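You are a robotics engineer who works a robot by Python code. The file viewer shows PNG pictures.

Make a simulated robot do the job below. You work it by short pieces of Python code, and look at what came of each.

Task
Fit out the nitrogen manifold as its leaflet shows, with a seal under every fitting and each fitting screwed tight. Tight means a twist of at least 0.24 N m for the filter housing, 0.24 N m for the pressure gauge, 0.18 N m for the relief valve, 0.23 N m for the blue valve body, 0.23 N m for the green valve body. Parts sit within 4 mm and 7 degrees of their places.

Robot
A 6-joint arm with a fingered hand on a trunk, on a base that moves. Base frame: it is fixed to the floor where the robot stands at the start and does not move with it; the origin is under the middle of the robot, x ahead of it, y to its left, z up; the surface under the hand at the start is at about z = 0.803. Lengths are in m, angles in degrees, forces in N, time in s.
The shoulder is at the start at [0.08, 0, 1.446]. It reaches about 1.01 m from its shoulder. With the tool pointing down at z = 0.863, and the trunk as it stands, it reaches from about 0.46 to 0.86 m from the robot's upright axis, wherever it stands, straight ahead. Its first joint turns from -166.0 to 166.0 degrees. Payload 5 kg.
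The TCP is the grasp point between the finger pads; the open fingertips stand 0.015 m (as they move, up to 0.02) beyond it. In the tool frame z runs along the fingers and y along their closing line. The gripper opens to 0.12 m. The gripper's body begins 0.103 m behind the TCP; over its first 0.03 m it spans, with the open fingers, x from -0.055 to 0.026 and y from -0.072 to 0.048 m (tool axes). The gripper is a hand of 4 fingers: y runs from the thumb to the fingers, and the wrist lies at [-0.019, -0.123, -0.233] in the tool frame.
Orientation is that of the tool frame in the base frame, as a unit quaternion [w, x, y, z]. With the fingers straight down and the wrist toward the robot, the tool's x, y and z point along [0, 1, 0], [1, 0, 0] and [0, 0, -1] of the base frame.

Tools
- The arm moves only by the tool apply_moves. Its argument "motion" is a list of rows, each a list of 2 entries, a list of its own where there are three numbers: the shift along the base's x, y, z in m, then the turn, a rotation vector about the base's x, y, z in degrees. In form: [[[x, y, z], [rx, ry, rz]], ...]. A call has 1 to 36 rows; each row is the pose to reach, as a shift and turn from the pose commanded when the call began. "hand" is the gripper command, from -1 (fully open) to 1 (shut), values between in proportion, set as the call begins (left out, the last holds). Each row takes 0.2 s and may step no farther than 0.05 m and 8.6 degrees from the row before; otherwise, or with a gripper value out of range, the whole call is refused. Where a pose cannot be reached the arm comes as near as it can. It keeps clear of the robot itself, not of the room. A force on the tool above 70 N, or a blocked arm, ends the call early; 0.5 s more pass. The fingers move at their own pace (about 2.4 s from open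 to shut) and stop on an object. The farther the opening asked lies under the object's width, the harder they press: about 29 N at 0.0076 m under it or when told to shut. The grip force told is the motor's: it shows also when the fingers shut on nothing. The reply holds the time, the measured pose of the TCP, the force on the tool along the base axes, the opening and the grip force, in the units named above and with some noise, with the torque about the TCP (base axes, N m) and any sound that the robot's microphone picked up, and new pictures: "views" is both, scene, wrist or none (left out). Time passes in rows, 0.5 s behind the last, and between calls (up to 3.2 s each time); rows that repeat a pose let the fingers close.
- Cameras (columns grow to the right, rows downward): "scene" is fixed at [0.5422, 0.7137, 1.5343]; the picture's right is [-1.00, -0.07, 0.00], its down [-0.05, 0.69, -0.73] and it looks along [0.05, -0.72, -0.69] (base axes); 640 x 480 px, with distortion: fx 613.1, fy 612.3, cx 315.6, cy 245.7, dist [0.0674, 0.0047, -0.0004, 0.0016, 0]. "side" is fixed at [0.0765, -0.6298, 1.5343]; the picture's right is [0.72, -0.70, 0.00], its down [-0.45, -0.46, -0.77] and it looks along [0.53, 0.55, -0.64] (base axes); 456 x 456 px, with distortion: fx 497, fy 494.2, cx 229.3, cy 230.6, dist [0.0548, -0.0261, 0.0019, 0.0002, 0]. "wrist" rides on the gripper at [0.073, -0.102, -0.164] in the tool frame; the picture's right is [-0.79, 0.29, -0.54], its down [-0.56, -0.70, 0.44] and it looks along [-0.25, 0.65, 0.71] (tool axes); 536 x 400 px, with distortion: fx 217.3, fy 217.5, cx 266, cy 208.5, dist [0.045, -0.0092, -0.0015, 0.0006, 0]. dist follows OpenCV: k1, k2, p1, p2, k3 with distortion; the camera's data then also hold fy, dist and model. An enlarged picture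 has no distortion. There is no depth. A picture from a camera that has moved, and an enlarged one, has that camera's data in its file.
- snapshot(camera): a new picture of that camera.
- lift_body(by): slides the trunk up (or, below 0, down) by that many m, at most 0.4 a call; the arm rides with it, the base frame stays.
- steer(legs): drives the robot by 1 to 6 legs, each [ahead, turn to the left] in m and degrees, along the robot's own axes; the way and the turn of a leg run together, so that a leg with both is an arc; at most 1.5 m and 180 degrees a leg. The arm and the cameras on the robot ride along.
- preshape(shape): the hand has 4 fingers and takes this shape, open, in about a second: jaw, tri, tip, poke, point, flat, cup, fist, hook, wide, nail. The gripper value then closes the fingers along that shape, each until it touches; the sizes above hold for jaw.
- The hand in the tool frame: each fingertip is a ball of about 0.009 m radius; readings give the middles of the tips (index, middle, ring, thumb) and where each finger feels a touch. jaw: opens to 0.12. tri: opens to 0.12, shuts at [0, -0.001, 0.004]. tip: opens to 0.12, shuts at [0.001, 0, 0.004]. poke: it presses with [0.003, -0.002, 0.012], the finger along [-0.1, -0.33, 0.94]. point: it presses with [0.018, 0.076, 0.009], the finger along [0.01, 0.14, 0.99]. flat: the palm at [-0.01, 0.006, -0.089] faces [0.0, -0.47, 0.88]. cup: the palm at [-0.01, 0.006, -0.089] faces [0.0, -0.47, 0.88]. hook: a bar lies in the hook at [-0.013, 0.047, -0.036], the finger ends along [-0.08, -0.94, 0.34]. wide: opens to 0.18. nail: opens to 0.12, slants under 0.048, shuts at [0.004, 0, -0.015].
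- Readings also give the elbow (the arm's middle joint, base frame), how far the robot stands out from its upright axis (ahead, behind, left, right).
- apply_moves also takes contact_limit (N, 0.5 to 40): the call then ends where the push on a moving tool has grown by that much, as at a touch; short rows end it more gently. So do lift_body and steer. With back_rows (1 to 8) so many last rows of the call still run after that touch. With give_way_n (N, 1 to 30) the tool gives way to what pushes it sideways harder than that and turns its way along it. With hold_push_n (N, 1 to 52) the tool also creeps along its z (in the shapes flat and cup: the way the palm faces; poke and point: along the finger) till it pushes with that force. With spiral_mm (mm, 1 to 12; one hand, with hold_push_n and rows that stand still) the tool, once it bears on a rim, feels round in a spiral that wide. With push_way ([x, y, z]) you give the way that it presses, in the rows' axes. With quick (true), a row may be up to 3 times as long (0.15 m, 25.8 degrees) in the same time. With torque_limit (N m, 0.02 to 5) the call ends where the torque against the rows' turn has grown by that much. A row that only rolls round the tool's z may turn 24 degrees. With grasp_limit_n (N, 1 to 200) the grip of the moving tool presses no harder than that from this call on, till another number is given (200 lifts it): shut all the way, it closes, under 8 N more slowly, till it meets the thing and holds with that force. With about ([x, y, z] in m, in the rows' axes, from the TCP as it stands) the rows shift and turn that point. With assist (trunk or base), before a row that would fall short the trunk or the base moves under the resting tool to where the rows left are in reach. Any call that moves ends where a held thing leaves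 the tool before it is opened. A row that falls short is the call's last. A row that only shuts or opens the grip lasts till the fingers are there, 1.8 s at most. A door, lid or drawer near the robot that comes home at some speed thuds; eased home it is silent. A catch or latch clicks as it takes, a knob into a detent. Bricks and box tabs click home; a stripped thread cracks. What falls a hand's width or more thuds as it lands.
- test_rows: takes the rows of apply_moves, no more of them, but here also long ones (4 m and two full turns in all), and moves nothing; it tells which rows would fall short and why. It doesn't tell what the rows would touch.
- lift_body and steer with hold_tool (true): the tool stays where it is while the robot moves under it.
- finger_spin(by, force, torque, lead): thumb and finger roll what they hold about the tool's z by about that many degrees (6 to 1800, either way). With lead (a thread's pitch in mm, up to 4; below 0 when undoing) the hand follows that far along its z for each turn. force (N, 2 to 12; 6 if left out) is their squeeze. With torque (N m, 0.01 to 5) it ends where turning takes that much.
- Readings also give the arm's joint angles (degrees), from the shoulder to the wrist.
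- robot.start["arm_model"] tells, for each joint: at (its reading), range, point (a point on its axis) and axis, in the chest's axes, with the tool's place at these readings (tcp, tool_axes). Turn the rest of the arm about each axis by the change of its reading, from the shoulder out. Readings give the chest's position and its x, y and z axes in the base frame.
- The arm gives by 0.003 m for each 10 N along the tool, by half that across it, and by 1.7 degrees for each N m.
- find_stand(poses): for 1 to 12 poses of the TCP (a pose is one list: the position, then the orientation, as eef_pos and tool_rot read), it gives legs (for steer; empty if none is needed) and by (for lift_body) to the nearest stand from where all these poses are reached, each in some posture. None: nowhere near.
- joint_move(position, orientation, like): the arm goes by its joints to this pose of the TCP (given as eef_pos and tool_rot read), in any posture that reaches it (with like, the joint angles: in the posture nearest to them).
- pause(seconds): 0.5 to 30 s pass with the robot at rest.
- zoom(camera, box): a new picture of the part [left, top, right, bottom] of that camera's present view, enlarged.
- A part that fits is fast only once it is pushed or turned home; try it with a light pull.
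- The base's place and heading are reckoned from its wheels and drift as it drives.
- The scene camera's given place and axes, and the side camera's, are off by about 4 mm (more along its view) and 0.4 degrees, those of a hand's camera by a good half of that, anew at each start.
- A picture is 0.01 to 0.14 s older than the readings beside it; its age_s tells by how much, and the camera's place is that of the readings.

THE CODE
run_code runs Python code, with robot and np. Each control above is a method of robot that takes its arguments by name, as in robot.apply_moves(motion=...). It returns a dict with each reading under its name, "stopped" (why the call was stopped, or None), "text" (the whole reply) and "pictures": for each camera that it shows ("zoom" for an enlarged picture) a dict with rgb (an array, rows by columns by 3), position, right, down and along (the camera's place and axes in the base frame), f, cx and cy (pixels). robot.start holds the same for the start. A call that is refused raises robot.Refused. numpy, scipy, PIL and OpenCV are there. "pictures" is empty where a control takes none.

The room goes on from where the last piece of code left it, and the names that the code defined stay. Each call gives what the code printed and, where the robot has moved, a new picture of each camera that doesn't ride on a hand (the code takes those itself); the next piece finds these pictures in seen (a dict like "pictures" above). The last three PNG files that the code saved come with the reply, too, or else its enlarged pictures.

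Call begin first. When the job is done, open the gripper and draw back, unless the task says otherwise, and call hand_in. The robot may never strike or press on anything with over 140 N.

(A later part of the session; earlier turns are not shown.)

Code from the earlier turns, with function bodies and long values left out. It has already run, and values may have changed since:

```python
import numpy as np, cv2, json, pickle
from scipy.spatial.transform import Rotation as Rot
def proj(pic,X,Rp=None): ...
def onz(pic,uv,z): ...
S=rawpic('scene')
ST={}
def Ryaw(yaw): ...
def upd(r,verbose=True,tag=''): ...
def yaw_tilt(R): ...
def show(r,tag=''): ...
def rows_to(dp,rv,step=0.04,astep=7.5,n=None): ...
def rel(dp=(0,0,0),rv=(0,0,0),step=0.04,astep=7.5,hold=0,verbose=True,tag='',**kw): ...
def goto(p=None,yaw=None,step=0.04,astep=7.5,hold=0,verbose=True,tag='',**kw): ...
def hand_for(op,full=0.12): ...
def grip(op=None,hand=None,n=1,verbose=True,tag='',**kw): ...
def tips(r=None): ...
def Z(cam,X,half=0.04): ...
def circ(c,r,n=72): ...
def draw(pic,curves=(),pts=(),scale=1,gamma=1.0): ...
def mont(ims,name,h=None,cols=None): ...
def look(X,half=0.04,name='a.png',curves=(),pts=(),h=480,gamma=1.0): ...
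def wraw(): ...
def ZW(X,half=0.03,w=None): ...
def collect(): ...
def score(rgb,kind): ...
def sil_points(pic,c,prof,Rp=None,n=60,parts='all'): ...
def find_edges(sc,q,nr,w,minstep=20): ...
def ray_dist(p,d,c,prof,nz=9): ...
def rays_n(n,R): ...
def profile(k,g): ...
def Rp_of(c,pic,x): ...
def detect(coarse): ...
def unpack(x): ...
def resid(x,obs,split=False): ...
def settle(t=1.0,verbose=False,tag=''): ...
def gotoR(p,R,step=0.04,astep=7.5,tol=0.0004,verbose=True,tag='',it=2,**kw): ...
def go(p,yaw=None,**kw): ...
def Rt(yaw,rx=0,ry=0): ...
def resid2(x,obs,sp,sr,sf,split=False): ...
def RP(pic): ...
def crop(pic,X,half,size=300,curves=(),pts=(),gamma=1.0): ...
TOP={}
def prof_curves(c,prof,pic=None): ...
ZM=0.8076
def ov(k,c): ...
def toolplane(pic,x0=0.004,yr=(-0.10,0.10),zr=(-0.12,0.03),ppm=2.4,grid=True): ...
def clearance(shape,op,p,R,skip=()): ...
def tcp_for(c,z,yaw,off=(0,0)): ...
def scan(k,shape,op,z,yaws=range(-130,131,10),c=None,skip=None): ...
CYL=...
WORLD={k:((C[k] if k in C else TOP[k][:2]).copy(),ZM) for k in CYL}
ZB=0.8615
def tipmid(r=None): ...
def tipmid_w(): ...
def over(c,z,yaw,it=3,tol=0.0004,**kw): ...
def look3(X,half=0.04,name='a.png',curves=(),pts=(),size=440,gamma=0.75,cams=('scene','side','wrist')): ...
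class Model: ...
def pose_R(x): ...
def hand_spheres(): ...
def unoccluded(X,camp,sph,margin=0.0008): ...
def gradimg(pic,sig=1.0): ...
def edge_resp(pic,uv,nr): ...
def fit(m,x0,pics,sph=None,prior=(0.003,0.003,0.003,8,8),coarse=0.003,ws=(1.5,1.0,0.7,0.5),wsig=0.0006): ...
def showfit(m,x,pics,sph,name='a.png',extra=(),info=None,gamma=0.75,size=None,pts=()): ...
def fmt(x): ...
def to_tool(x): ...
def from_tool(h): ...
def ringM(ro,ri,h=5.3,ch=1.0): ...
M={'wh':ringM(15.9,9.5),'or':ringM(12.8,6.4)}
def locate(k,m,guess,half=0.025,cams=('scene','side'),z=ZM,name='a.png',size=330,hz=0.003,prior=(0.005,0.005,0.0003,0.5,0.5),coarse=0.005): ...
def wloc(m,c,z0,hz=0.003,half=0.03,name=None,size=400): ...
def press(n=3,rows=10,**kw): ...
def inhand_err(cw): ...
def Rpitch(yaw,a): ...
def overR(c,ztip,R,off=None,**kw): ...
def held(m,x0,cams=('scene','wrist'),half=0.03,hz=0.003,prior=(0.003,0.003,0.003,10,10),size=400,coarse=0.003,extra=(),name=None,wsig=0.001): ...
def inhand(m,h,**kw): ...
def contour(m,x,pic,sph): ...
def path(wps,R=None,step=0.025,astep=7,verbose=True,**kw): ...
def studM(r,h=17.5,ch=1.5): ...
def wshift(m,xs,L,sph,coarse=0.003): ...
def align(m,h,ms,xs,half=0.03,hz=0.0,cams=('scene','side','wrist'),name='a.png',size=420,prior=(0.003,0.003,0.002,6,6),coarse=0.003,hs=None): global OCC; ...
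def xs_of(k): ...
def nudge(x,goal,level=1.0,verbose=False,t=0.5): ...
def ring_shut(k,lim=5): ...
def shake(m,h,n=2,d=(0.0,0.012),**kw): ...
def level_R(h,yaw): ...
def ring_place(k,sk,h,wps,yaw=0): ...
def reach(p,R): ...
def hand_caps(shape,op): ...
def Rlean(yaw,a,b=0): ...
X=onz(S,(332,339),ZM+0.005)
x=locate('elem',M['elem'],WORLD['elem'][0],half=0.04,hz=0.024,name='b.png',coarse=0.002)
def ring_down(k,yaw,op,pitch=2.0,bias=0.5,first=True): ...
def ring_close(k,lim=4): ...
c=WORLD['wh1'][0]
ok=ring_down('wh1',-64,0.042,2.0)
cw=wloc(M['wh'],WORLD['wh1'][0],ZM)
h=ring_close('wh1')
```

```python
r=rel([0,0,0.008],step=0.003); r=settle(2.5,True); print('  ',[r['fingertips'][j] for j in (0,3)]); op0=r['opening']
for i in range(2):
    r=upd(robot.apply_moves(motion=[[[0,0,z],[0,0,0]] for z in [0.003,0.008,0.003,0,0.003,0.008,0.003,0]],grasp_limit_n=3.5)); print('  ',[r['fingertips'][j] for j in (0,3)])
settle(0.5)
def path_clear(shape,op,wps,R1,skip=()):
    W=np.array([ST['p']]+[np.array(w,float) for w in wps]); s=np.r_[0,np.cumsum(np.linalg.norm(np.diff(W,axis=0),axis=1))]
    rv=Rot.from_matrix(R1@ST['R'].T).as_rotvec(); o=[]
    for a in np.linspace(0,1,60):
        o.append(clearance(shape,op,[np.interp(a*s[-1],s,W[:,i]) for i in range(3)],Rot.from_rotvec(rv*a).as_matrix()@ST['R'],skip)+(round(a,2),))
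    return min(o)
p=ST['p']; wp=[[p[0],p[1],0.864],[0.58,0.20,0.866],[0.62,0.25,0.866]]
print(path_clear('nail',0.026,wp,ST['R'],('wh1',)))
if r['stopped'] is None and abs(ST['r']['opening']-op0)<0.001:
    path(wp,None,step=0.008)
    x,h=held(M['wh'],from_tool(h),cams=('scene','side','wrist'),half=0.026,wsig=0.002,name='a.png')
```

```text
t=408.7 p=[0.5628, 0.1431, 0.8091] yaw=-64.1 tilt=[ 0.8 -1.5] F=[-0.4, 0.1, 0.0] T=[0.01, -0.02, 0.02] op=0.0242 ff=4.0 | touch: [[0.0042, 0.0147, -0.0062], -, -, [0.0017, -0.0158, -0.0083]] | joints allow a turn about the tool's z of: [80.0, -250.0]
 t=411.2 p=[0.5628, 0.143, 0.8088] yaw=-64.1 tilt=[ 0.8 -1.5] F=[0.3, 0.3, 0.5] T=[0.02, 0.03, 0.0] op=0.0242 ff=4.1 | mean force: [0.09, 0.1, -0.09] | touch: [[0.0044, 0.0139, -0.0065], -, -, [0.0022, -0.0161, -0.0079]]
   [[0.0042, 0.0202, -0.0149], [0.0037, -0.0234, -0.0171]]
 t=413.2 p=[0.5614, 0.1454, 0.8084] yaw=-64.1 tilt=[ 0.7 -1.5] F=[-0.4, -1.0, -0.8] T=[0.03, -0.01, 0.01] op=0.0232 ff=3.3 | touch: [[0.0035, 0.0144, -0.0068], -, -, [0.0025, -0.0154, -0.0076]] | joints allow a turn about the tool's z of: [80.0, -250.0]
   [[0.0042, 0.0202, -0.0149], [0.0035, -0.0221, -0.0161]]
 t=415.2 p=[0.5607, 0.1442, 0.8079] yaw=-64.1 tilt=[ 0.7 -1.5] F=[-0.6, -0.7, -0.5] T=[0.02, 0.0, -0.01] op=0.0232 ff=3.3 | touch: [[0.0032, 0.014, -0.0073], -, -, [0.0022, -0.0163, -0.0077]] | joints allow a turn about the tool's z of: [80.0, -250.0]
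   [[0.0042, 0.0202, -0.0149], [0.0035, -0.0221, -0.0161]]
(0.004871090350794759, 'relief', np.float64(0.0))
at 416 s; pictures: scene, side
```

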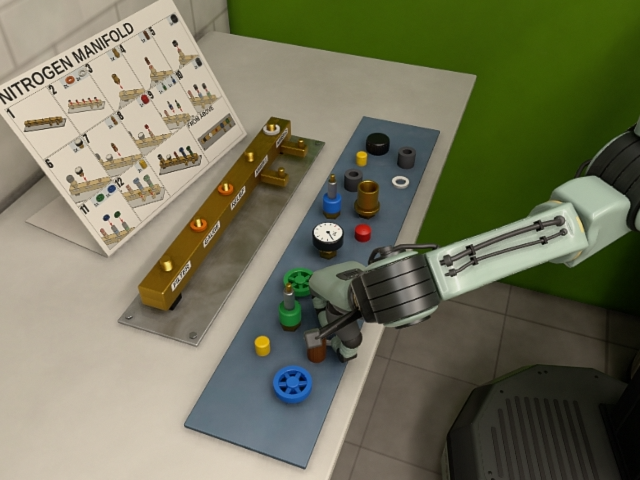

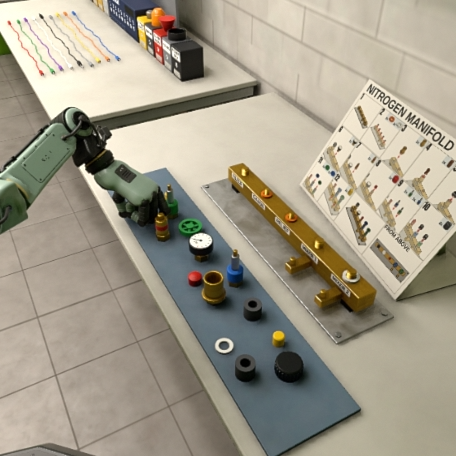

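```python
p=ST['p']; wp=[[p[0]+0.001,p[1]+0.002,0.864],[0.585,0.20,0.866],[0.63,0.25,0.866]]
path(wp,None,step=0.008)
x,h=held(M['wh'],from_tool(h),cams=('scene','side','wrist'),half=0.026,wsig=0.002,name='a.png')
```

```text
t=422.4 p=[0.6311, 0.2507, 0.865] yaw=-64.1 tilt=[ 0.8 -1.5] F=[0.1, -0.3, -0.1] T=[0.05, 0.01, 0.02] op=0.0218 ff=3.5 | mean force: [-0.14, -0.5, -0.18] | touch: [[0.0034, 0.0144, -0.0063], -, -, [0.0015, -0.0158, -0.0075]]
  held [0.6350 0.2555 0.8705] tilt [2.5 1.4] {'scene': (63, 0.11), 'side': (11, 0.12), 'wrist': (127, 0.07), 'wsh': [-1.8, 0.0]} tool [ 5.6 -2.4 -5.5] [0.2 4.5]
at 422 s; pictures: scene, side, a.png
```

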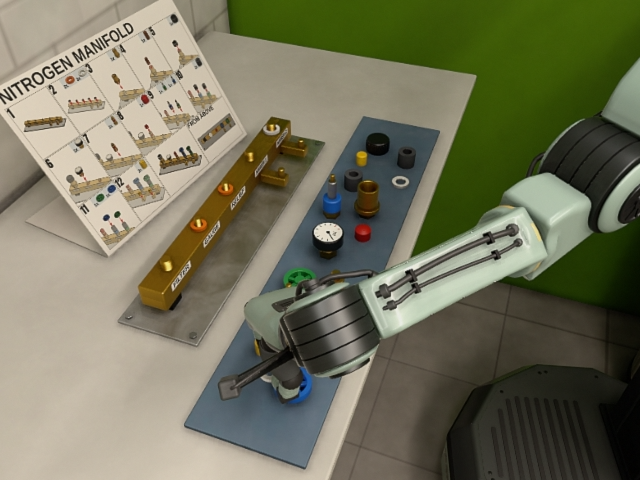

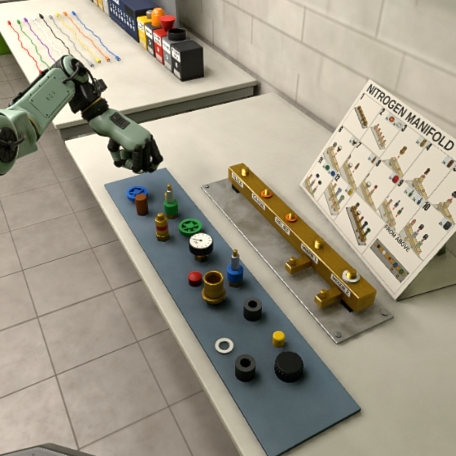

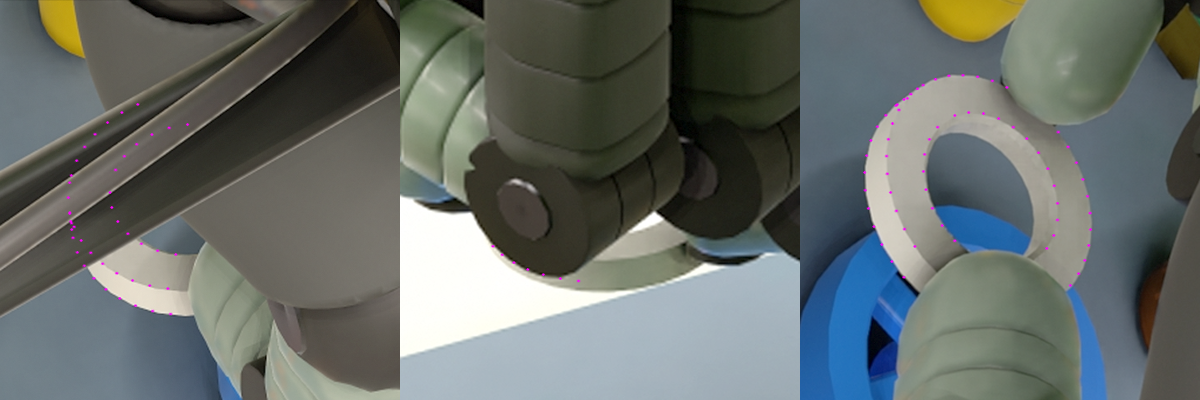

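```python
h=(np.array([0.005,-0.0025,-0.004]),h[1])
Rh=level_R(h,-10); tgt=np.r_[TOP['s1'][:2],0.8855]-Rh@h[0]
path([[0.70,0.24,0.875],[0.78,0.15,0.895],tgt+[0,0,0.010],tgt],Rh,step=0.015)
h,ok=ring_place('wh1','s1',h,None); print(ok)
```

```text
t=428.5 p=[0.8212, 0.0659, 0.8837] yaw=-9.9 tilt=[ 5.  -0.6] F=[0.2, -0.1, -0.1] T=[0.01, 0.02, 0.04] op=0.0236 ff=3.4 | mean force: [-0.34, 0.0, 0.05] | touch: [[0.0023, 0.0134, -0.0063], -, -, [0.0021, -0.0163, -0.0066]]
  part [0.8202 0.0728 0.8865] tilt [0.3 0.1] off [2.3 0.2] {'scene': (146, 0.08), 'side': (116, 0.08), 'wrist': (124, 0.08), 'wsh': [0.0, 0.1], 'tie': {'wrist': (62, 0.06), 'wsh': [1.1, 0.1]}}
  part [0.8170 0.0730 0.8817] tilt [ 0.1 -0.3] off [-0.9  0.4] {'scene': (145, 0.08), 'side': (117, 0.08), 'wrist': (125, 0.11), 'wsh': [-0.0, 0.0], 'tie': {'wrist': (60, 0.1), 'wsh': [0.8, 0.0]}}
  part [0.8180 0.0732 0.8816] tilt [0.3 0.1] off [0.1 0.6] {'scene': (140, 0.08), 'side': (116, 0.05), 'wrist': (125, 0.08), 'wsh': [-0.0, 0.1], 'tie': {'wrist': (54, 0.08), 'wsh': [0.6, 0.4]}}
 t=432.4 p=[0.8202, 0.0651, 0.8593] yaw=-9.9 tilt=[ 5.  -0.6] F=[0.3, 0.4, 0.6] T=[0.0, 0.03, 0.04] op=0.0236 ff=3.8 | touch: [[0.0014, 0.0134, -0.0074], -, -, [0.0019, -0.0165, -0.0076]] | joints allow a turn about the tool's z of: [40.0, -60.0]
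  part [0.8180 0.0723 0.8614] tilt [-0.1 -0.7] off [ 0.1 -0.3] {'scene': (116, 0.08), 'side': (87, 0.09), 'wrist': (96, 0.08), 'wsh': [-0.1, 0.0], 'tie': {'wrist': (108, 0.08), 'wsh': [0.6, 0.2]}}
True
at 432 s; pictures: scene, side, a.png
```

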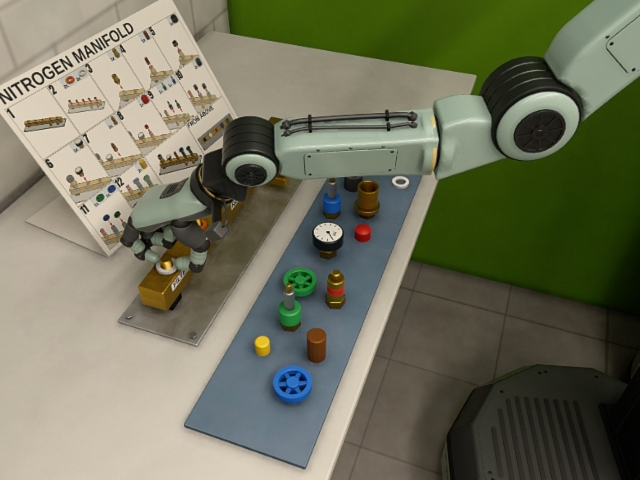

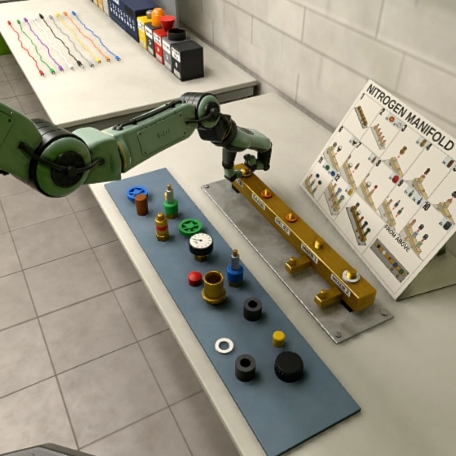

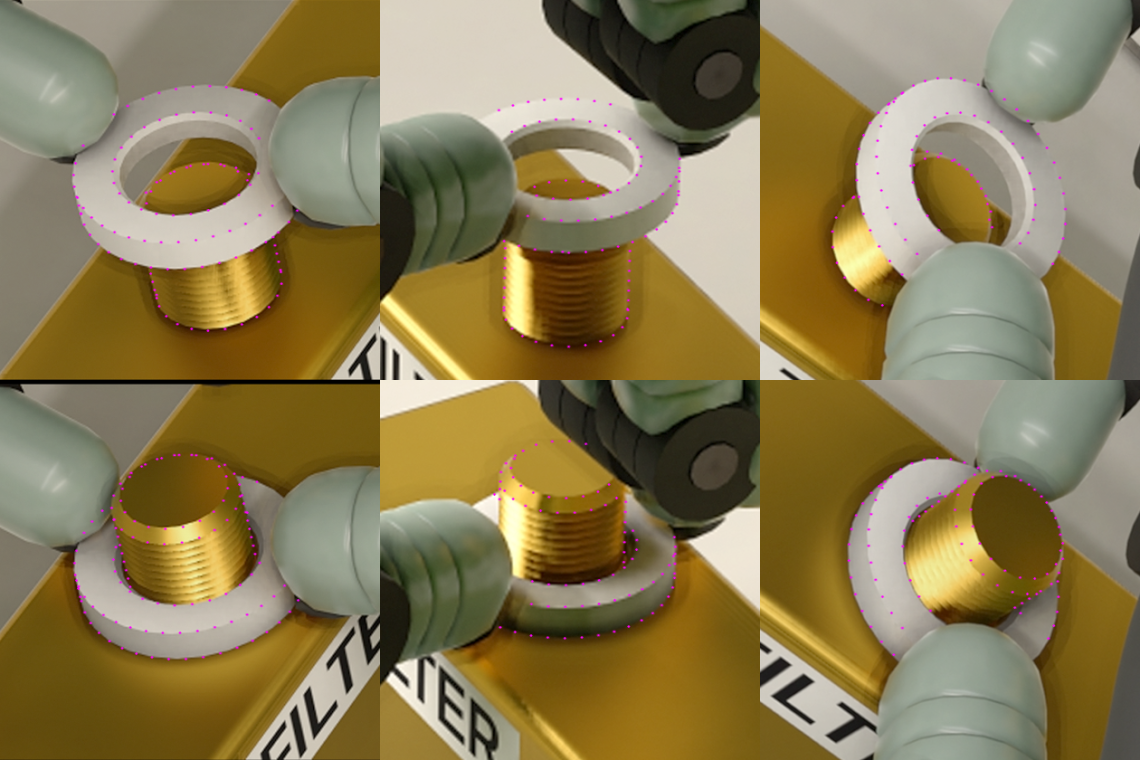

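```python
grip(0.042); rel([0,0,0.04],step=0.01,verbose=False); settle(0.5)
WORLD['wh1']=(TOP['s1'][:2].copy(),ZB)
c=WORLD['wh2'][0]
path([[0.80,0.06,0.96],[0.55,-0.2,0.96],[c[0],c[1],0.94]],Rpitch(34,2),step=0.035)
overR(c,0.89,Rpitch(34,2),it=1,tol=0.001)
def ring_down(k,yaw,op,pitch=2.0,want=3.2):
    m=M[k[:2]]; c=WORLD[k][0]; Rg=Rpitch(yaw,pitch); off=[want*0.001,-0.001,-0.0155]
    overR(c,ZM+0.010+0.014,Rg,off=off,it=2,step=0.02,tol=0.001,verbose=False)
    cw=wloc(m,c,ZM)
    overR((cw+c)/2,ZM+0.010+0.004,Rg,off=off,it=2,step=0.005,verbose=False)
    for i in range(5):
        r=upd(robot.apply_moves(motion=[[[0,0,0],[0,0,0]]]*10,hold_push_n=3),False)
        cw=wloc(m,c,ZM); t=(np.r_[cw,ZM]-ST['p'])@ST['R']; e=t[:2]-off[:2]; print('  ring in tool',(t*1000).round(1),r.get('touch'))
        if abs(e[0])<0.0006 and abs(e[1])<0.002: return True
        if i==4: return False
        d=ST['R'][:2,:2]@e*0.7; rel([0,0,0.003],verbose=False); rel([d[0],d[1],0],verbose=False); settle(0.5)
ok=ring_down('wh2',34,0.042)
if ok: h=ring_close('wh2')
```

```text
t=433.7 p=[0.8202, 0.0651, 0.8594] yaw=-9.9 tilt=[ 5.  -0.6] F=[-0.6, -1.0, 0.1] T=[-0.03, -0.03, 0.02] op=0.0425 ff=0.1 | mean force: [-0.13, 0.05, -0.32] | joints allow a turn about the tool's z of: [40.0, -60.0]
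 t=440.5 p=[0.4534, -0.2352, 0.9406] yaw=33.9 tilt=[1.3 1. ] F=[-0.1, -0.2, 0.3] T=[0.0, -0.02, -0.01] op=0.0425 ff=0.0 | mean force: [0.05, 0.23, 0.26]
 t=442.3 p=[0.4534, -0.2357, 0.8728] yaw=33.7 tilt=[1.8 1. ] F=[-0.6, 0.1, 0.1] T=[-0.02, 0.02, -0.02] op=0.0425 ff=0.1 | mean force: [0.16, -0.3, -0.36]
  wrist sees it off by [ 0.3 -0. ] (149, 0.09)
  wrist sees it off by [ 0.4 -0.9] (167, 0.08)
  ring in tool [ 1.3 -1.6 -5.3] [None, None, None, [0.004, -0.0317, -0.0062]]
  wrist sees it off by [1.  0.7] (186, 0.11)
  ring in tool [ 4.5  0.9 -5. ] [None, None, None, [0.0025, -0.0304, -0.0057]]
  wrist sees it off by [1.9 1.1] (177, 0.12)
  ring in tool [ 1.8 -0.9 -4.9] [None, None, None, [0.0021, -0.0307, -0.0057]]
  wrist sees it off by [-0.2  0.2] (168, 0.1)
  ring in tool [ 4.9 -2.5 -5.6] [None, None, None, [0.0033, -0.0317, -0.0073]]
  wrist sees it off by [0.5 0.4] (175, 0.07)
  ring in tool [ 4.2 -1.2 -4.8] [None, None, None, [0.0032, -0.0309, -0.0076]]
at 466 s; pictures: scene, side, 952_zoom.png, 958_zoom.png, 964_zoom.png
```

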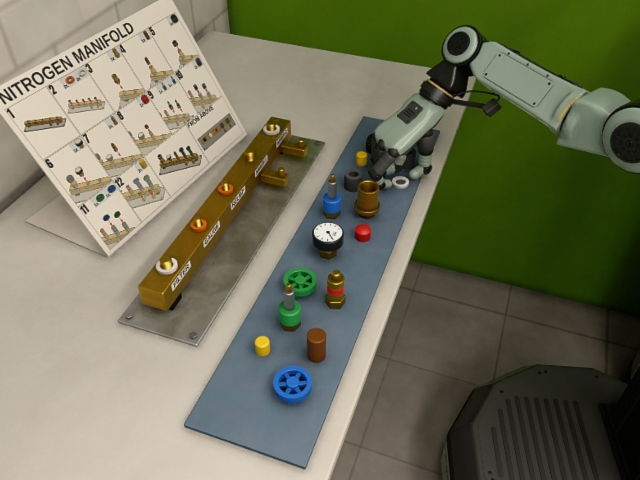

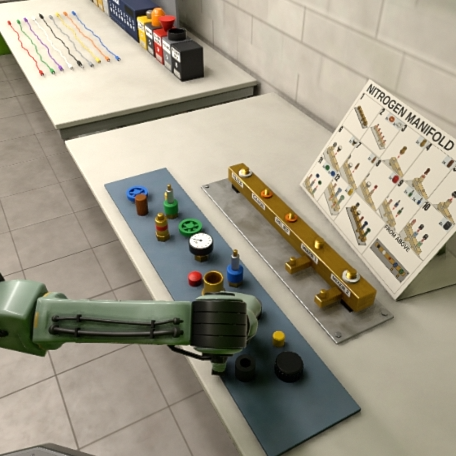

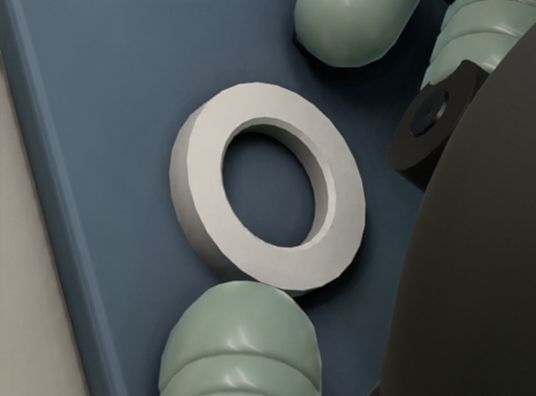

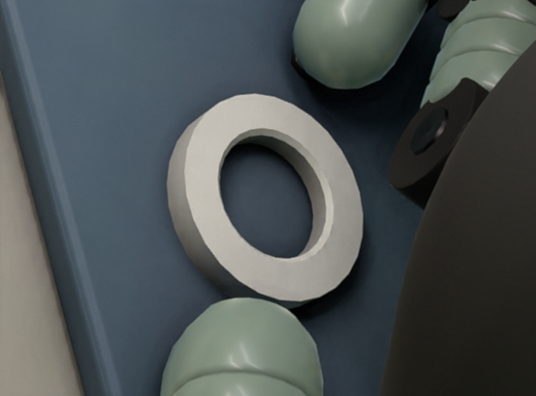

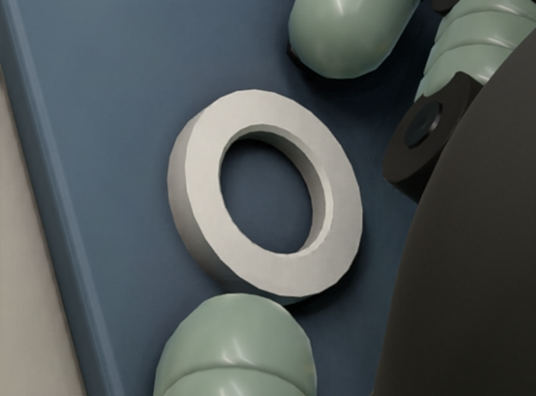

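```python
h=ring_close('wh2')
if 3.0<h[0][0]*1000<5.8:
    r=rel([0,0,0.008],step=0.003); r=settle(2.5,True); print('  ',[r['fingertips'][j] for j in (0,3)]); op0=r['opening']
    for i in range(2):
        r=upd(robot.apply_moves(motion=[[[0,0,z],[0,0,0]] for z in [0.003,0.008,0.003,0,0.003,0.008,0.003,0]],grasp_limit_n=3.5)); print('  ',[r['fingertips'][j] for j in (0,3)])
    settle(0.5)
    x,h=held(M['wh'],from_tool(h),cams=('scene','wrist'),half=0.026,wsig=0.002,name='a.png')
```

```text
t=467.8 p=[0.4565, -0.2365, 0.8032] yaw=33.8 tilt=[1.8 1.1] F=[-0.7, -1.0, 3.0] T=[0.01, -0.04, -0.05] op=0.0247 ff=4.1 | mean force: [-0.62, -0.58, 3.5] | touch: [[0.0039, 0.0149, -0.0098], -, -, [0.0028, -0.0173, -0.0092]] | joints allow a turn about the tool's z of: [180.0, -70.0]
   [[0.004, 0.0218, -0.0138], [0.0029, -0.0237, -0.0165]]
  wrist sees it off by [-2.3 -0.4] (131, 0.09)
  ring in tool [ 5.3 -3.7 -4.5]
 t=468.7 p=[0.4556, -0.2352, 0.809] yaw=33.8 tilt=[1.6 1. ] F=[-0.1, -0.1, 0.5] T=[0.02, -0.02, -0.03] op=0.0239 ff=4.5 | touch: [[0.0028, 0.0153, -0.007], -, -, [0.0028, -0.0171, -0.0073]] | joints allow a turn about the tool's z of: [180.0, -60.0]
 t=471.2 p=[0.4558, -0.2353, 0.8088] yaw=33.8 tilt=[1.6 1. ] F=[0.4, -0.4, 1.2] T=[-0.02, 0.01, 0.0] op=0.0239 ff=3.9 | mean force: [0.11, -0.12, -0.05] | touch: [[0.0037, 0.0146, -0.0073], -, -, [0.0031, -0.0176, -0.0072]]
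   [[0.0037, 0.0202, -0.0131], [0.0029, -0.0237, -0.0165]]
 t=473.1 p=[0.4559, -0.2365, 0.8114] yaw=33.8 tilt=[1.6 1. ] F=[0.0, 0.0, -1.3] T=[-0.01, -0.01, -0.01] op=0.0239 ff=3.5 | touch: [[0.0033, 0.0152, -0.0066], -, -, [0.0033, -0.0172, -0.0077]] | joints allow a turn about the tool's z of: [180.0, -60.0]
   [[0.0037, 0.0202, -0.0131], [0.0029, -0.0237, -0.0165]]
 t=475.0 p=[0.4555, -0.2349, 0.8114] yaw=33.8 tilt=[1.6 1. ] F=[0.1, 0.1, -0.4] T=[0.02, -0.02, -0.01] op=0.0239 ff=3.2 | touch: [[0.0029, 0.0153, -0.0066], -, -, [0.0032, -0.017, -0.0066]] | joints allow a turn about the tool's z of: [180.0, -60.0]
   [[0.0037, 0.0202, -0.0131], [0.0029, -0.0237, -0.0165]]
  held [0.4508 -0.2328 0.8140] tilt [0.1 0.7] {'scene': (135, 0.08), 'wrist': (133, 0.09), 'wsh': [-0.8, 0.6]} tool [ 4.3 -2.6 -2.4] [-0.5  2.4]
at 476 s; pictures: scene, side, b.png, a.png
```

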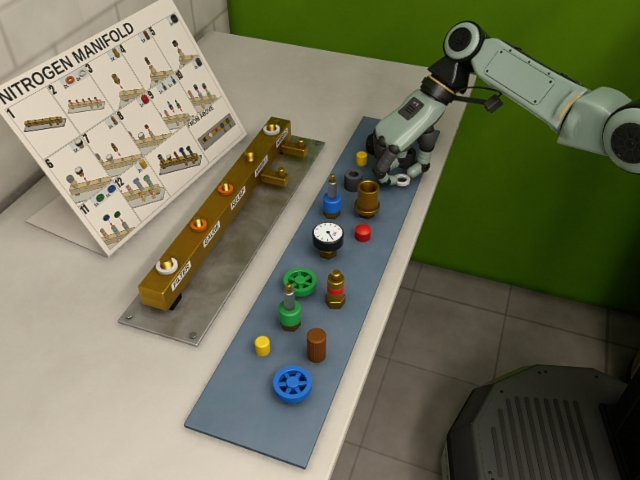

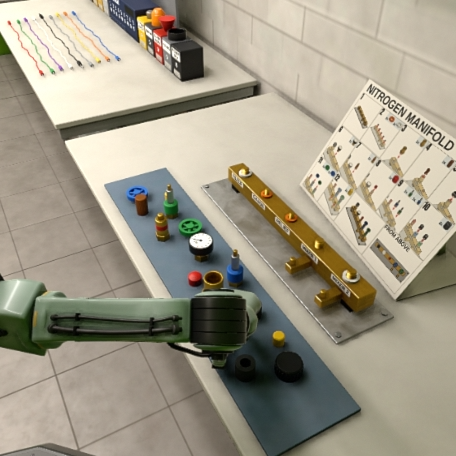

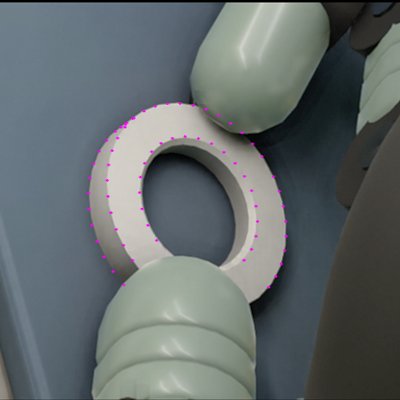

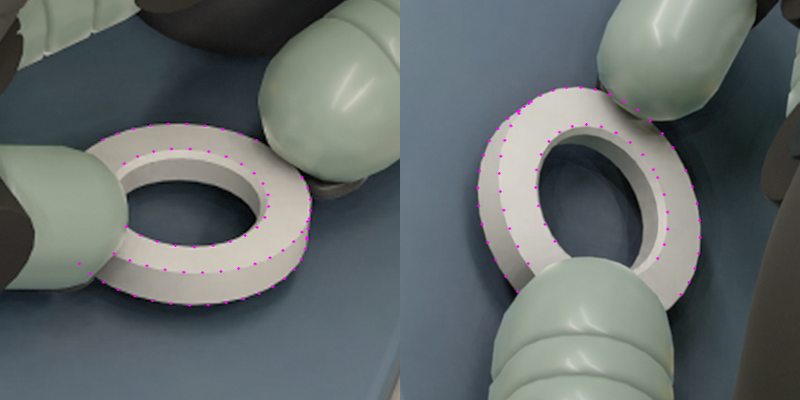

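```python
h=(np.array([0.0045,-0.0026,-0.004]),h[1])
p=ST['p']; wp=[[p[0],p[1],0.846],[0.49,-0.245,0.85],[0.53,-0.255,0.853]]
print(path_clear('nail',0.026,wp,ST['R'],('wh2',)))
path(wp,None,step=0.008)
Rh=level_R(h,-10); tgt=np.r_[TOP['s4'][:2],0.8855]-Rh@h[0]
wp=[[0.60,-0.25,0.875],[0.67,-0.23,0.892],tgt+[0,0,0.010],tgt]
print(path_clear('nail',0.026,wp,Rh,('wh2',)))
path(wp,Rh,step=0.015)
h,ok=ring_place('wh2','s4',h,None); print(ok)
```

```text
(0.017065941066400588, 'sl2', np.float64(0.0))
 t=480.3 p=[0.53, -0.2556, 0.8505] yaw=33.8 tilt=[1.6 1. ] F=[0.5, 0.9, -0.5] T=[0.01, -0.01, -0.01] op=0.0239 ff=3.6 | mean force: [-0.16, -0.18, 0.17] | touch: [[0.0026, 0.0152, -0.0068], -, -, [0.0023, -0.0171, -0.007]]
(0.020476768863976168, 'sl1', np.float64(0.0))
 t=485.2 p=[0.7371, -0.2221, 0.8813] yaw=-9.7 tilt=[ 2.1 -0.7] F=[-1.4, -0.7, 0.6] T=[0.01, 0.01, -0.02] op=0.0242 ff=3.4 | mean force: [0.15, 0.08, 0.14] | touch: [[0.0026, 0.0145, -0.0071], -, -, [0.0031, -0.0178, -0.0073]]
  part [0.7349 -0.2185 0.8843] tilt [1.2 0.9] off [-0.5 -1.7] {'scene': (144, 0.11), 'side': (127, 0.11), 'wrist': (127, 0.08), 'wsh': [0.1, 0.0], 'tie': {'wrist': (53, 0.04), 'wsh': [0.2, 0.2]}}
  part [0.7348 -0.2165 0.8810] tilt [1.3 0.9] off [-0.6  0.3] {'scene': (149, 0.11), 'side': (121, 0.11), 'wrist': (127, 0.08), 'wsh': [0.1, 0.0], 'tie': {'wrist': (53, 0.05), 'wsh': [0.2, 0.5]}}
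 t=488.5 p=[0.7377, -0.2215, 0.8593] yaw=-9.7 tilt=[ 2.1 -0.5] F=[-0.6, 0.1, 0.5] T=[-0.01, 0.02, 0.03] op=0.0237 ff=3.9 | touch: [[0.0034, 0.014, -0.0062], -, -, [0.0036, -0.0169, -0.0081]] | joints allow a turn about the tool's z of: [90.0, -50.0] | stopped in row 7: the force on the tool changed by as much as was asked; the commanded pose now lies on the row's line, as far along as the tool got
  part [0.7361 -0.2169 0.8627] tilt [1.4 0.7] off [ 0.7 -0. ] {'scene': (111, 0.11), 'side': (93, 0.09), 'wrist': (95, 0.12), 'wsh': [0.0, 0.1], 'tie': {'wrist': (103, 0.07), 'wsh': [-0.1, 0.0]}}
True
at 488 s; pictures: scene, side, a.png
```

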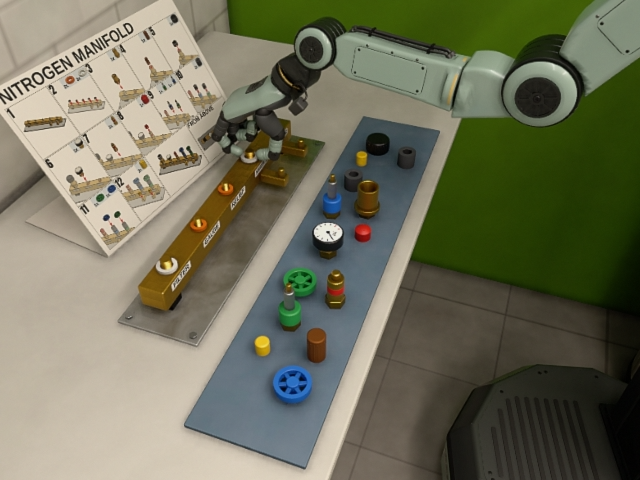

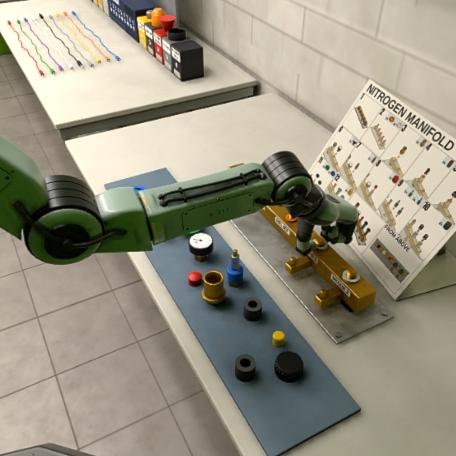

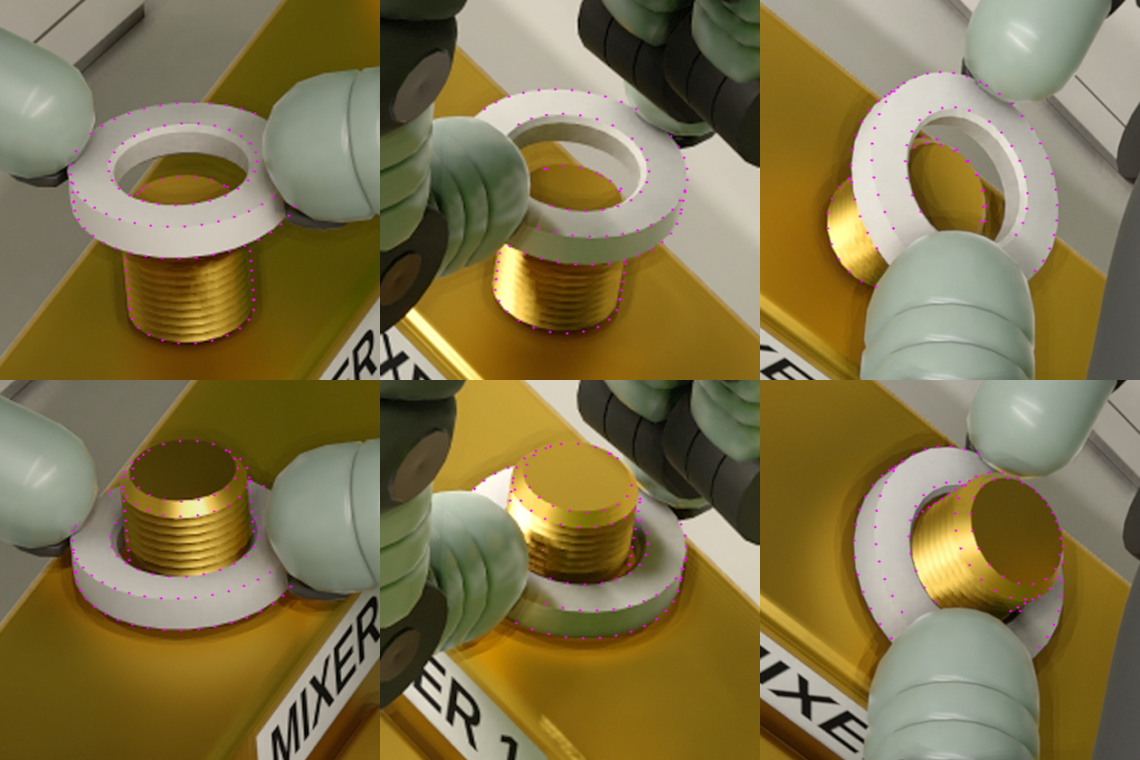

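```python
grip(0.042); rel([0,0,0.04],step=0.01,verbose=False); settle(0.5)
WORLD['wh2']=(TOP['s4'][:2].copy(),ZB)
path([[0.72,-0.2,0.98],[0.68,0.10,1.13]],Ryaw(0),step=0.035)
upd(robot.preshape(shape='tri'),False); grip(0.06,verbose=False,grasp_limit_n=12); settle(0.5)
ims=[]
for k,sk in [('wh1','s1'),('or1','s2'),('or2','s3'),('wh2','s4'),('wh3','s5')]:
    m=M[k[:2]]; xs=xs_of(sk); L=look3(xs[:3]+[0,0,0.006],0.022,None,size=260,cams=('scene','side'))
    OCC=[(M['sb' if k[0]=='w' else 'ss'],xs)]; x,info=fit(m,xs,L,None,prior=(0.002,0.002,0.002,5,5),coarse=0.002); OCC=[]
    print(k,fmt(x),((x[:2]-xs[:2])*1000).round(1),info); ims.append([draw(p,gamma=0.8) for p in L.values()])
mont([i[0] for i in ims]+[i[1] for i in ims],'a.png',260,5)
scan('hous','tri',0.055,ZM+0.045+0.005); scan('hous','tip',0.055,ZM+0.045+0.005)
pickle.dump((WORLD,TOP,CYL),open('world.pkl','wb'))
```

```text
t=489.8 p=[0.738, -0.2215, 0.8592] yaw=-9.7 tilt=[ 2.1 -0.7] F=[-1.0, 0.2, -0.8] T=[-0.01, 0.02, 0.0] op=0.0424 ff=0.1 | mean force: [-0.07, 0.03, 0.28] | joints allow a turn about the tool's z of: [90.0, -50.0]
 t=495.7 p=[0.6796, 0.1003, 1.1303] yaw=-0.2 tilt=[ 0.3 -0.2] F=[-1.3, -0.6, -0.2] T=[0.01, 0.01, 0.01] op=0.0429 ff=0.0 | mean force: [0.26, -0.32, 0.02]
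wh1 [0.8181 0.0723 0.8611] tilt [0.3 0.1] [ 0.2 -0.3] {'scene': (159, 0.08), 'side': (157, 0.08)}
or1 [0.7902 -0.0232 0.8610] tilt [ 0.2 -0.6] [-0.3  0.7] {'scene': (129, 0.1), 'side': (129, 0.11)}
or2 [0.7633 -0.1196 0.8610] tilt [ 0.5 -0.7] [0.4 0.5] {'scene': (131, 0.1), 'side': (131, 0.09)}
wh2 [0.7361 -0.2168 0.8610] tilt [ 0.7 -0.1] [0.7 0.1] {'scene': (159, 0.12), 'side': (158, 0.09)}
wh3 [0.7078 -0.3132 0.8608] tilt [ 0.3 -1. ] [-0.2 -0.2] {'scene': (73, 0.14), 'side': (159, 0.08)}
hous tri -130:20 -120:21 -110:19 -100:18 -90:18 -80:19 -70:22 -60:21 -50:16 -40:10 -30:5 -20:-2 -10:-8 0:-6 10:-6 20:-8 30:-2 40:5 50:3 60:2 70:6 80:11 90:14 100:15 110:16 120:19 130:22
hous tip -130:20 -120:21 -110:19 -100:18 -90:18 -80:19 -70:22 -60:24 -50:26 -40:20 -30:14 -20:6 -10:-3 0:-8 10:-5 20:3 30:7 40:7 50:3 60:2 70:6 80:11 90:14 100:15 110:16 120:20 130:24
at 499 s; pictures: scene, side, a.png
```

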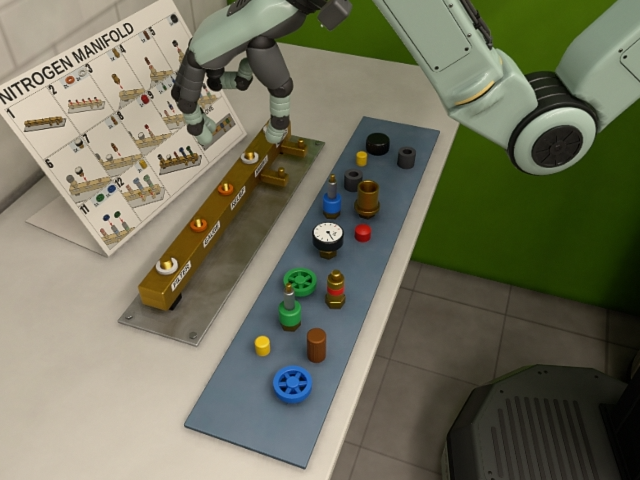

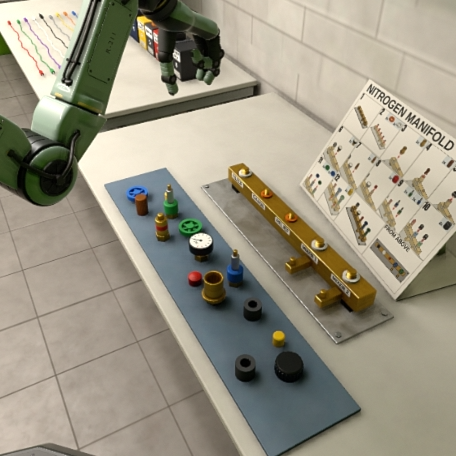

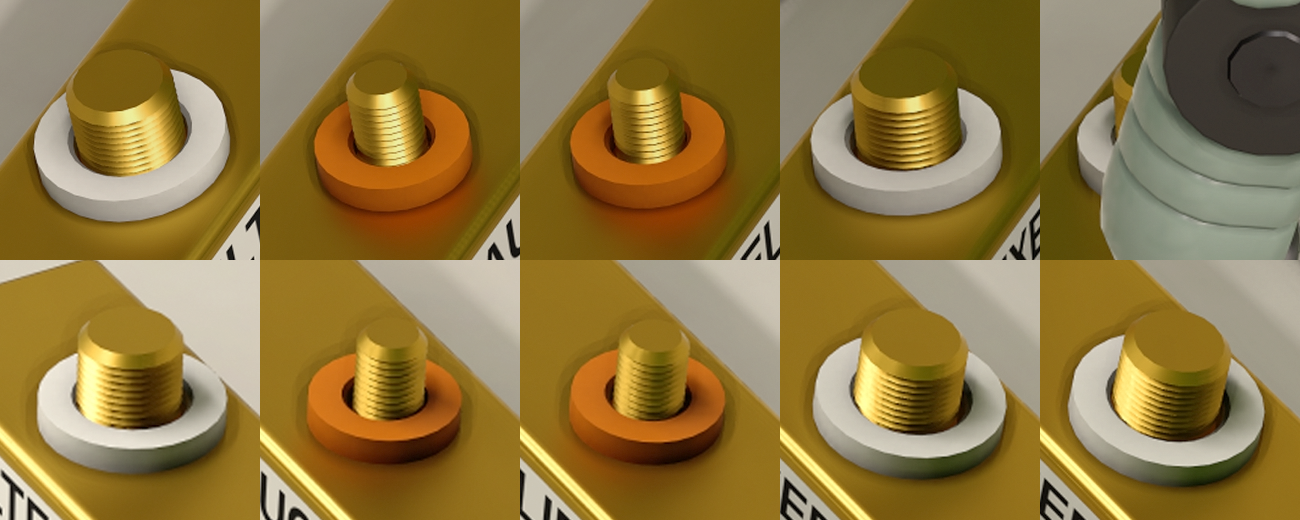

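```python
ZB=0.861
M['hous']=Model([(0,0),(14,0),(14,14),(22.4,14),(22.4,21),(18.4,21),(18.4,61),(17.7,61.8),(15.8,61.8),(14.3,60),(14.3,22),(0,22)],[(22.4,14),(22.4,21),(18.2,61.4)],[(22.4,14,21),(18.4,21,61)])
M['gauge']=Model([(0,0),(13.5,0),(13.5,29),(25.6,29),(25.6,46),(23.2,48),(0,48)],[(25.5,29),(23.1,48)],[(25.6,29,46)])
M['relief']=Model([(0,0),(14.5,0),(14.5,12),(12.8,12),(12.8,53),(11,55),(6.8,55),(6.8,64.5),(5,66.3),(0,66.3)],[(13,28),(13,39),(12.3,54),(6.3,65.5)],[(12.8,13,53),(6.8,55,64.5)])
M['v']=Model([(0,0),(15,0),(15,14),(16,14),(16,36),(14,38),(8,38),(8,72),(6.5,73.7),(3.9,73.7),(3.9,86.5),(2.6,87.7),(0,87.7)],[(16,14),(15.5,37.2),(8,38),(7.6,73)],[(16,14,36),(8,38,72),(3.9,74,86.5)])
M['cap']=Model([(0,0),(23.5,0),(23.5,23),(21,25.5),(0,25.5)],[(23.2,0),(21,25.5)],[(23.8,1,21)])
M['red']=Model([(0,0),(13.8,0),(13.8,16),(11,19),(7,20.7),(0,20.7)],[(13.6,0),(13.7,16),(13.8,12)],[(13.8,0,16)])
M['sl']=Model([(8.5,0),(17,0),(17,30),(9.4,30),(8.5,29)],[(17,0),(17,30),(9.2,30)],[(17,0,30)])
M['wheel']=Model([(0,0),(9,0),(9,7),(19,7),(26,7),(26,18),(19.5,18),(18.5,17),(18.5,14),(9,14),(9,17),(0,17)],[(26,7),(26,18),(19.5,18)],[(26,7,18)])
M['y']=Model([(0,0),(10.4,0),(10.4,20),(8.4,21.9),(0,21.9)],[(10.3,0),(10.4,20),(8.4,21.9)],[(10.4,0,20)])
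MK={'hous':'hous','gauge':'gauge','relief':'relief','vB':'v','vG':'v','cap':'cap','red':'red','sl1':'sl','sl2':'sl','wheelB':'wheel','wheelG':'wheel','y1':'y','y2':'y','elem':'elem'}
ims=[]
for k,mk in MK.items():
    H=CYL[k][-1][0]; X=np.r_[WORLD[k][0],ZM+H/2]; L=look3(X,max(0.03,H*0.55+0.012),None,size=300,cams=('scene','side'))
    x,info=fit(M[mk],np.r_[WORLD[k][0],ZM,0,0],L,None,prior=(0.003,0.003,0.003,3,3),coarse=0.0015); print(k,fmt(x),((x[:2]-WORLD[k][0])*1000).round(1),info)
    if k in('hous','relief','vB','cap','red','wheelG'): ims+=showfit(M[mk],x,L,None,None)
mont(ims,'a.png',300,4)
```

```text
hous [0.5158 -0.1399 0.8082] tilt [-0.  -0.2] [-0.  -0.2] {'scene': (344, 0.12), 'side': (345, 0.11)}
gauge [0.5790 -0.0322 0.8078] tilt [0.  0.2] [-0.3  0. ] {'scene': (177, 0.04), 'side': (185, 0.08)}
relief [0.5611 0.0768 0.8098] tilt [0.8 0. ] [-0.2  0.9] {'scene': (251, 0.16), 'side': (250, 0.11)}
vB [0.5780 -0.1341 0.8083] tilt [-0.   0.4] [-0.5  0.1] {'scene': (306, 0.08), 'side': (308, 0.09)}
vG [0.6258 0.1256 0.8084] tilt [0.2 0.2] [-0.2  0.7] {'scene': (301, 0.09), 'side': (308, 0.09)}
cap [0.4969 -0.3444 0.8081] tilt [-0.4  0.1] [-0.1  0.2] {'scene': (189, 0.05), 'side': (165, 0.05)}
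red [0.5212 -0.0778 0.8089] tilt [-0.4  0.5] [-0.6  0.1] {'scene': (155, 0.06), 'side': (155, 0.06)}
sl1 [0.5422 -0.2171 0.8076] tilt [0.2 0. ] [-0.   0.1] {'scene': (233, 0.05), 'side': (246, 0.05)}
sl2 [0.4407 -0.2969 0.8078] tilt [-0.1  0.1] [-0.1  0.1] {'scene': (237, 0.05), 'side': (243, 0.1)}
wheelB [0.6104 0.2383 0.8078] tilt [0.  0.1] [-0.1  0.2] {'scene': (320, 0.06), 'side': (276, 0.08)}
wheelG [0.6182 0.0491 0.8076] tilt [0.1 0. ] [0.  0.1] {'scene': (294, 0.06), 'side': (310, 0.06)}
y1 [0.6603 0.1765 0.8076] tilt [1.  0.3] [-0.   0.2] {'scene': (169, 0.09), 'side': (107, 0.13)}
y2 [0.5284 -0.2941 0.8076] tilt [-0.2  0.1] [ 0. -0.] {'scene': (159, 0.09), 'side': (166, 0.06)}
elem [0.5829 0.1800 0.8082] tilt [-0.1 -0.3] [-0.  -0.1] {'scene': (216, 0.18), 'side': (225, 0.1)}
at 499 s; pictures: a.png
```

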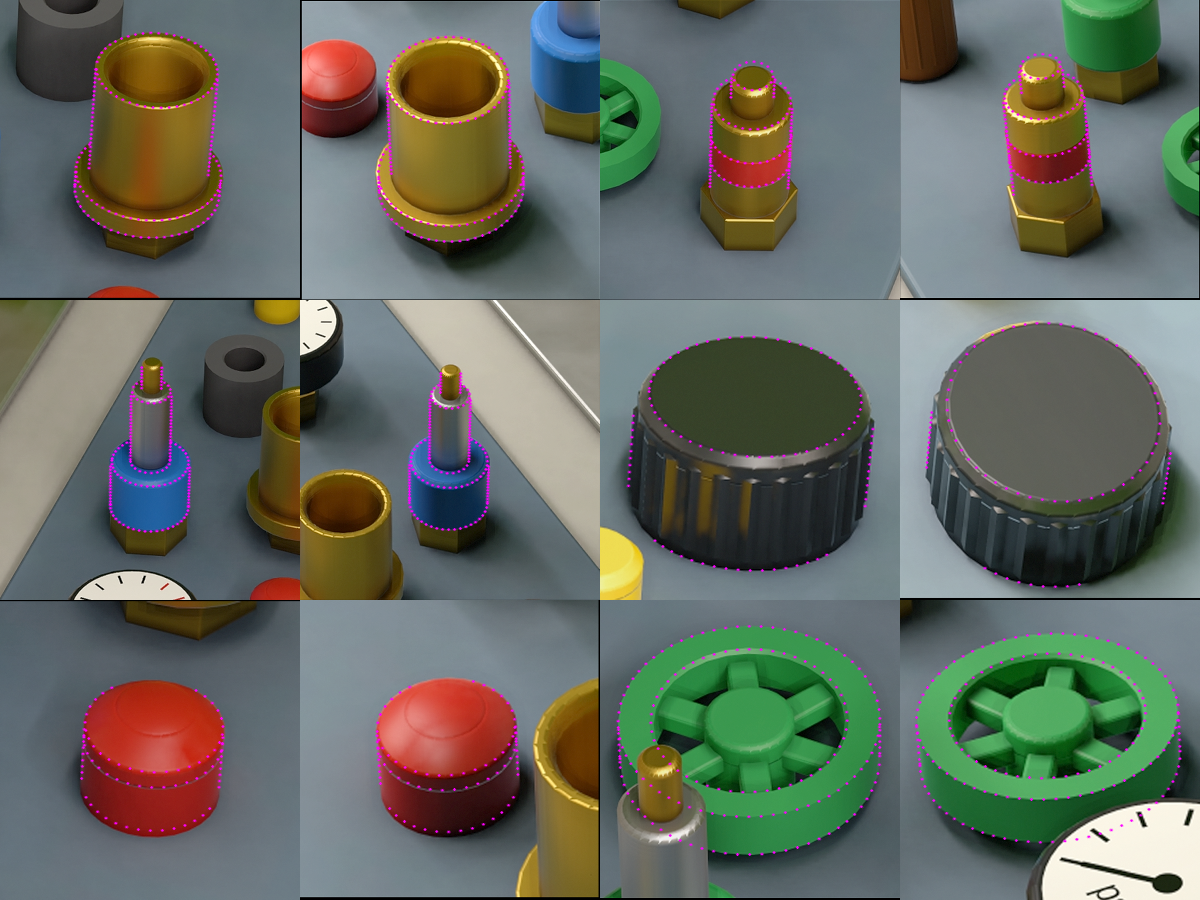

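```python
def refine(mk,k,c=None):
    m=M[mk]; c=TOP[k][:2] if c is None else c; H=CYL[k][-1][0]; X=np.r_[c,ZM+H/2]; L=look3(X,max(0.03,H*0.55+0.012),None,size=400,cams=('scene','side')); x=np.r_[c,ZM,0,0]
    E=list(m.edges); SS=m.sils; out=[]
    for e in E:
        m.edges=[e]; m.sils=[]; best=[]
        base={n:contour(m,x,p,None) for n,p in L.items()}
        for dz in np.arange(-2.5,2.6,0.2)*0.001:
            for dr in np.arange(-0.6,0.61,0.2)*0.001:
                s_=0
                for n,p in L.items():
                    P,Xw,uv,nr=base[n]; Q=P*[1+dr/e[0],1+dr/e[0],1]+[0,0,dz]; s_+=np.sqrt(edge_resp(p,proj(p,x[:3]+Q),nr)).mean()
                best.append((s_,dr,dz))
        b=max(best); out.append(e+b[1:])
    m.edges=out; m.sils=SS; print(mk,(np.array(out)*1000).round(1).tolist())
    x,info=fit(m,x,L,None,prior=(0.003,0.003,0.003,3,3),coarse=0.0015); print(k,fmt(x),info); return showfit(m,x,L,None,None)
ims=refine('relief','relief')+refine('red','red')+refine('hous','hous')+refine('v','vB')
mont(ims,'b.png',300,4)
def pick(k,yaw,gz,op,lim=10,shape='tri',hover=0.96,yoff=0.0,zsafe=None):
    """grip the standing part k at the height gz above its foot"""
    m=M[MK[k]]; c,z0=WORLD[k]; H=CYL[k][-1][0]; off=[0.0,yoff,0.0045]; R=Ryaw(yaw)
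    if ST['r']['shape']!=shape: upd(robot.preshape(shape=shape),False)
    if abs(ST['r']['opening']-op)>0.002: grip(op,verbose=False,grasp_limit_n=lim); settle(0.5)
    path([[ST['p'][0],ST['p'][1],max(hover,ST['p'][2])-0.0],np.r_[c,hover]-R@off],R,step=0.035,verbose=False)
    overR(c,z0+max(H+0.012,gz+0.02) if zsafe is None else zsafe,R,off=off,it=2,tol=0.001,step=0.025,verbose=False)
    cw=wloc(m,c,z0,hz=H/2,half=max(0.03,H*0.55+0.012))
    if np.linalg.norm(cw-c)>0.004: cw=c
    overR((c+cw)/2,z0+gz,R,off=off,it=1,step=0.012,contact_limit=4,verbose=False)
    for i in range(3):
        cw=wloc(m,c,z0,hz=H/2,half=max(0.03,H*0.55+0.012),name='a.png'); t=(np.r_[cw,z0+gz]-ST['p'])@ST['R']; print('  part in tool',(t*1000).round(1))
        if np.linalg.norm(t[:2]-off[:2])<0.0012 or np.linalg.norm(cw-c)>0.005 or i==2: break
        overR(cw,z0+gz,R,off=off,it=1,verbose=False)
def close(k,lim=10,lift=0.01,cams=('scene','side','wrist')):
    m=M[MK[k]]; c,z0=WORLD[k]; H=CYL[k][-1][0]
    r=grip(hand=1,n=6,grasp_limit_n=lim); print('  ',r['fingertips'])
    x,h=held(m,np.r_[c,z0,0,0],cams=cams,half=max(0.03,H*0.55+0.012),hz=H/2,wsig=0.002,prior=(0.003,0.003,0.001,4,4))
    rel([0,0,lift],step=0.004,verbose=False); settle(0.7,True)
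    x,h=held(m,from_tool(h),cams=cams,half=max(0.03,H*0.55+0.012),hz=H/2,wsig=0.002,name='a.png')
    return h
pick('hous',-62,0.046,0.055,yoff=0.0005)
```

```text
relief [[13.2, 30.3], [13.0, 41.5], [11.7, 55.1], [6.7, 65.6]]
relief [0.5607 0.0761 0.8078] tilt [-0.2  0.6] {'scene': (277, 0.12), 'side': (272, 0.12)}
red [[14.2, 0.1], [13.7, 16.9], [13.2, 11.9]]
red [0.5214 -0.0777 0.8079] tilt [-0. -0.] {'scene': (149, 0.09), 'side': (148, 0.08)}
hous [[22.8, 14.7], [23.0, 21.7], [18.4, 61.7]]
hous [0.5156 -0.1398 0.8077] tilt [-0.1  0.1] {'scene': (349, 0.09), 'side': (353, 0.08)}
v [[16.2, 14.5], [16.1, 38.1], [8.0, 39.9], [7.0, 75.3]]
vB [0.5779 -0.1343 0.8077] tilt [-0.1  0.4] {'scene': (323, 0.05), 'side': (327, 0.05)}
  wrist sees it off by [-0.3  0.1] (271, 0.07)
  wrist sees it off by [0.8 1. ] (292, 0.12)
  part in tool [2.1 1.2 3.5]
  wrist sees it off by [-0.2  1.3] (271, 0.11)
  part in tool [-0.4 -0.4  3.5]
at 512 s; pictures: scene, side, b.png, a.png
```

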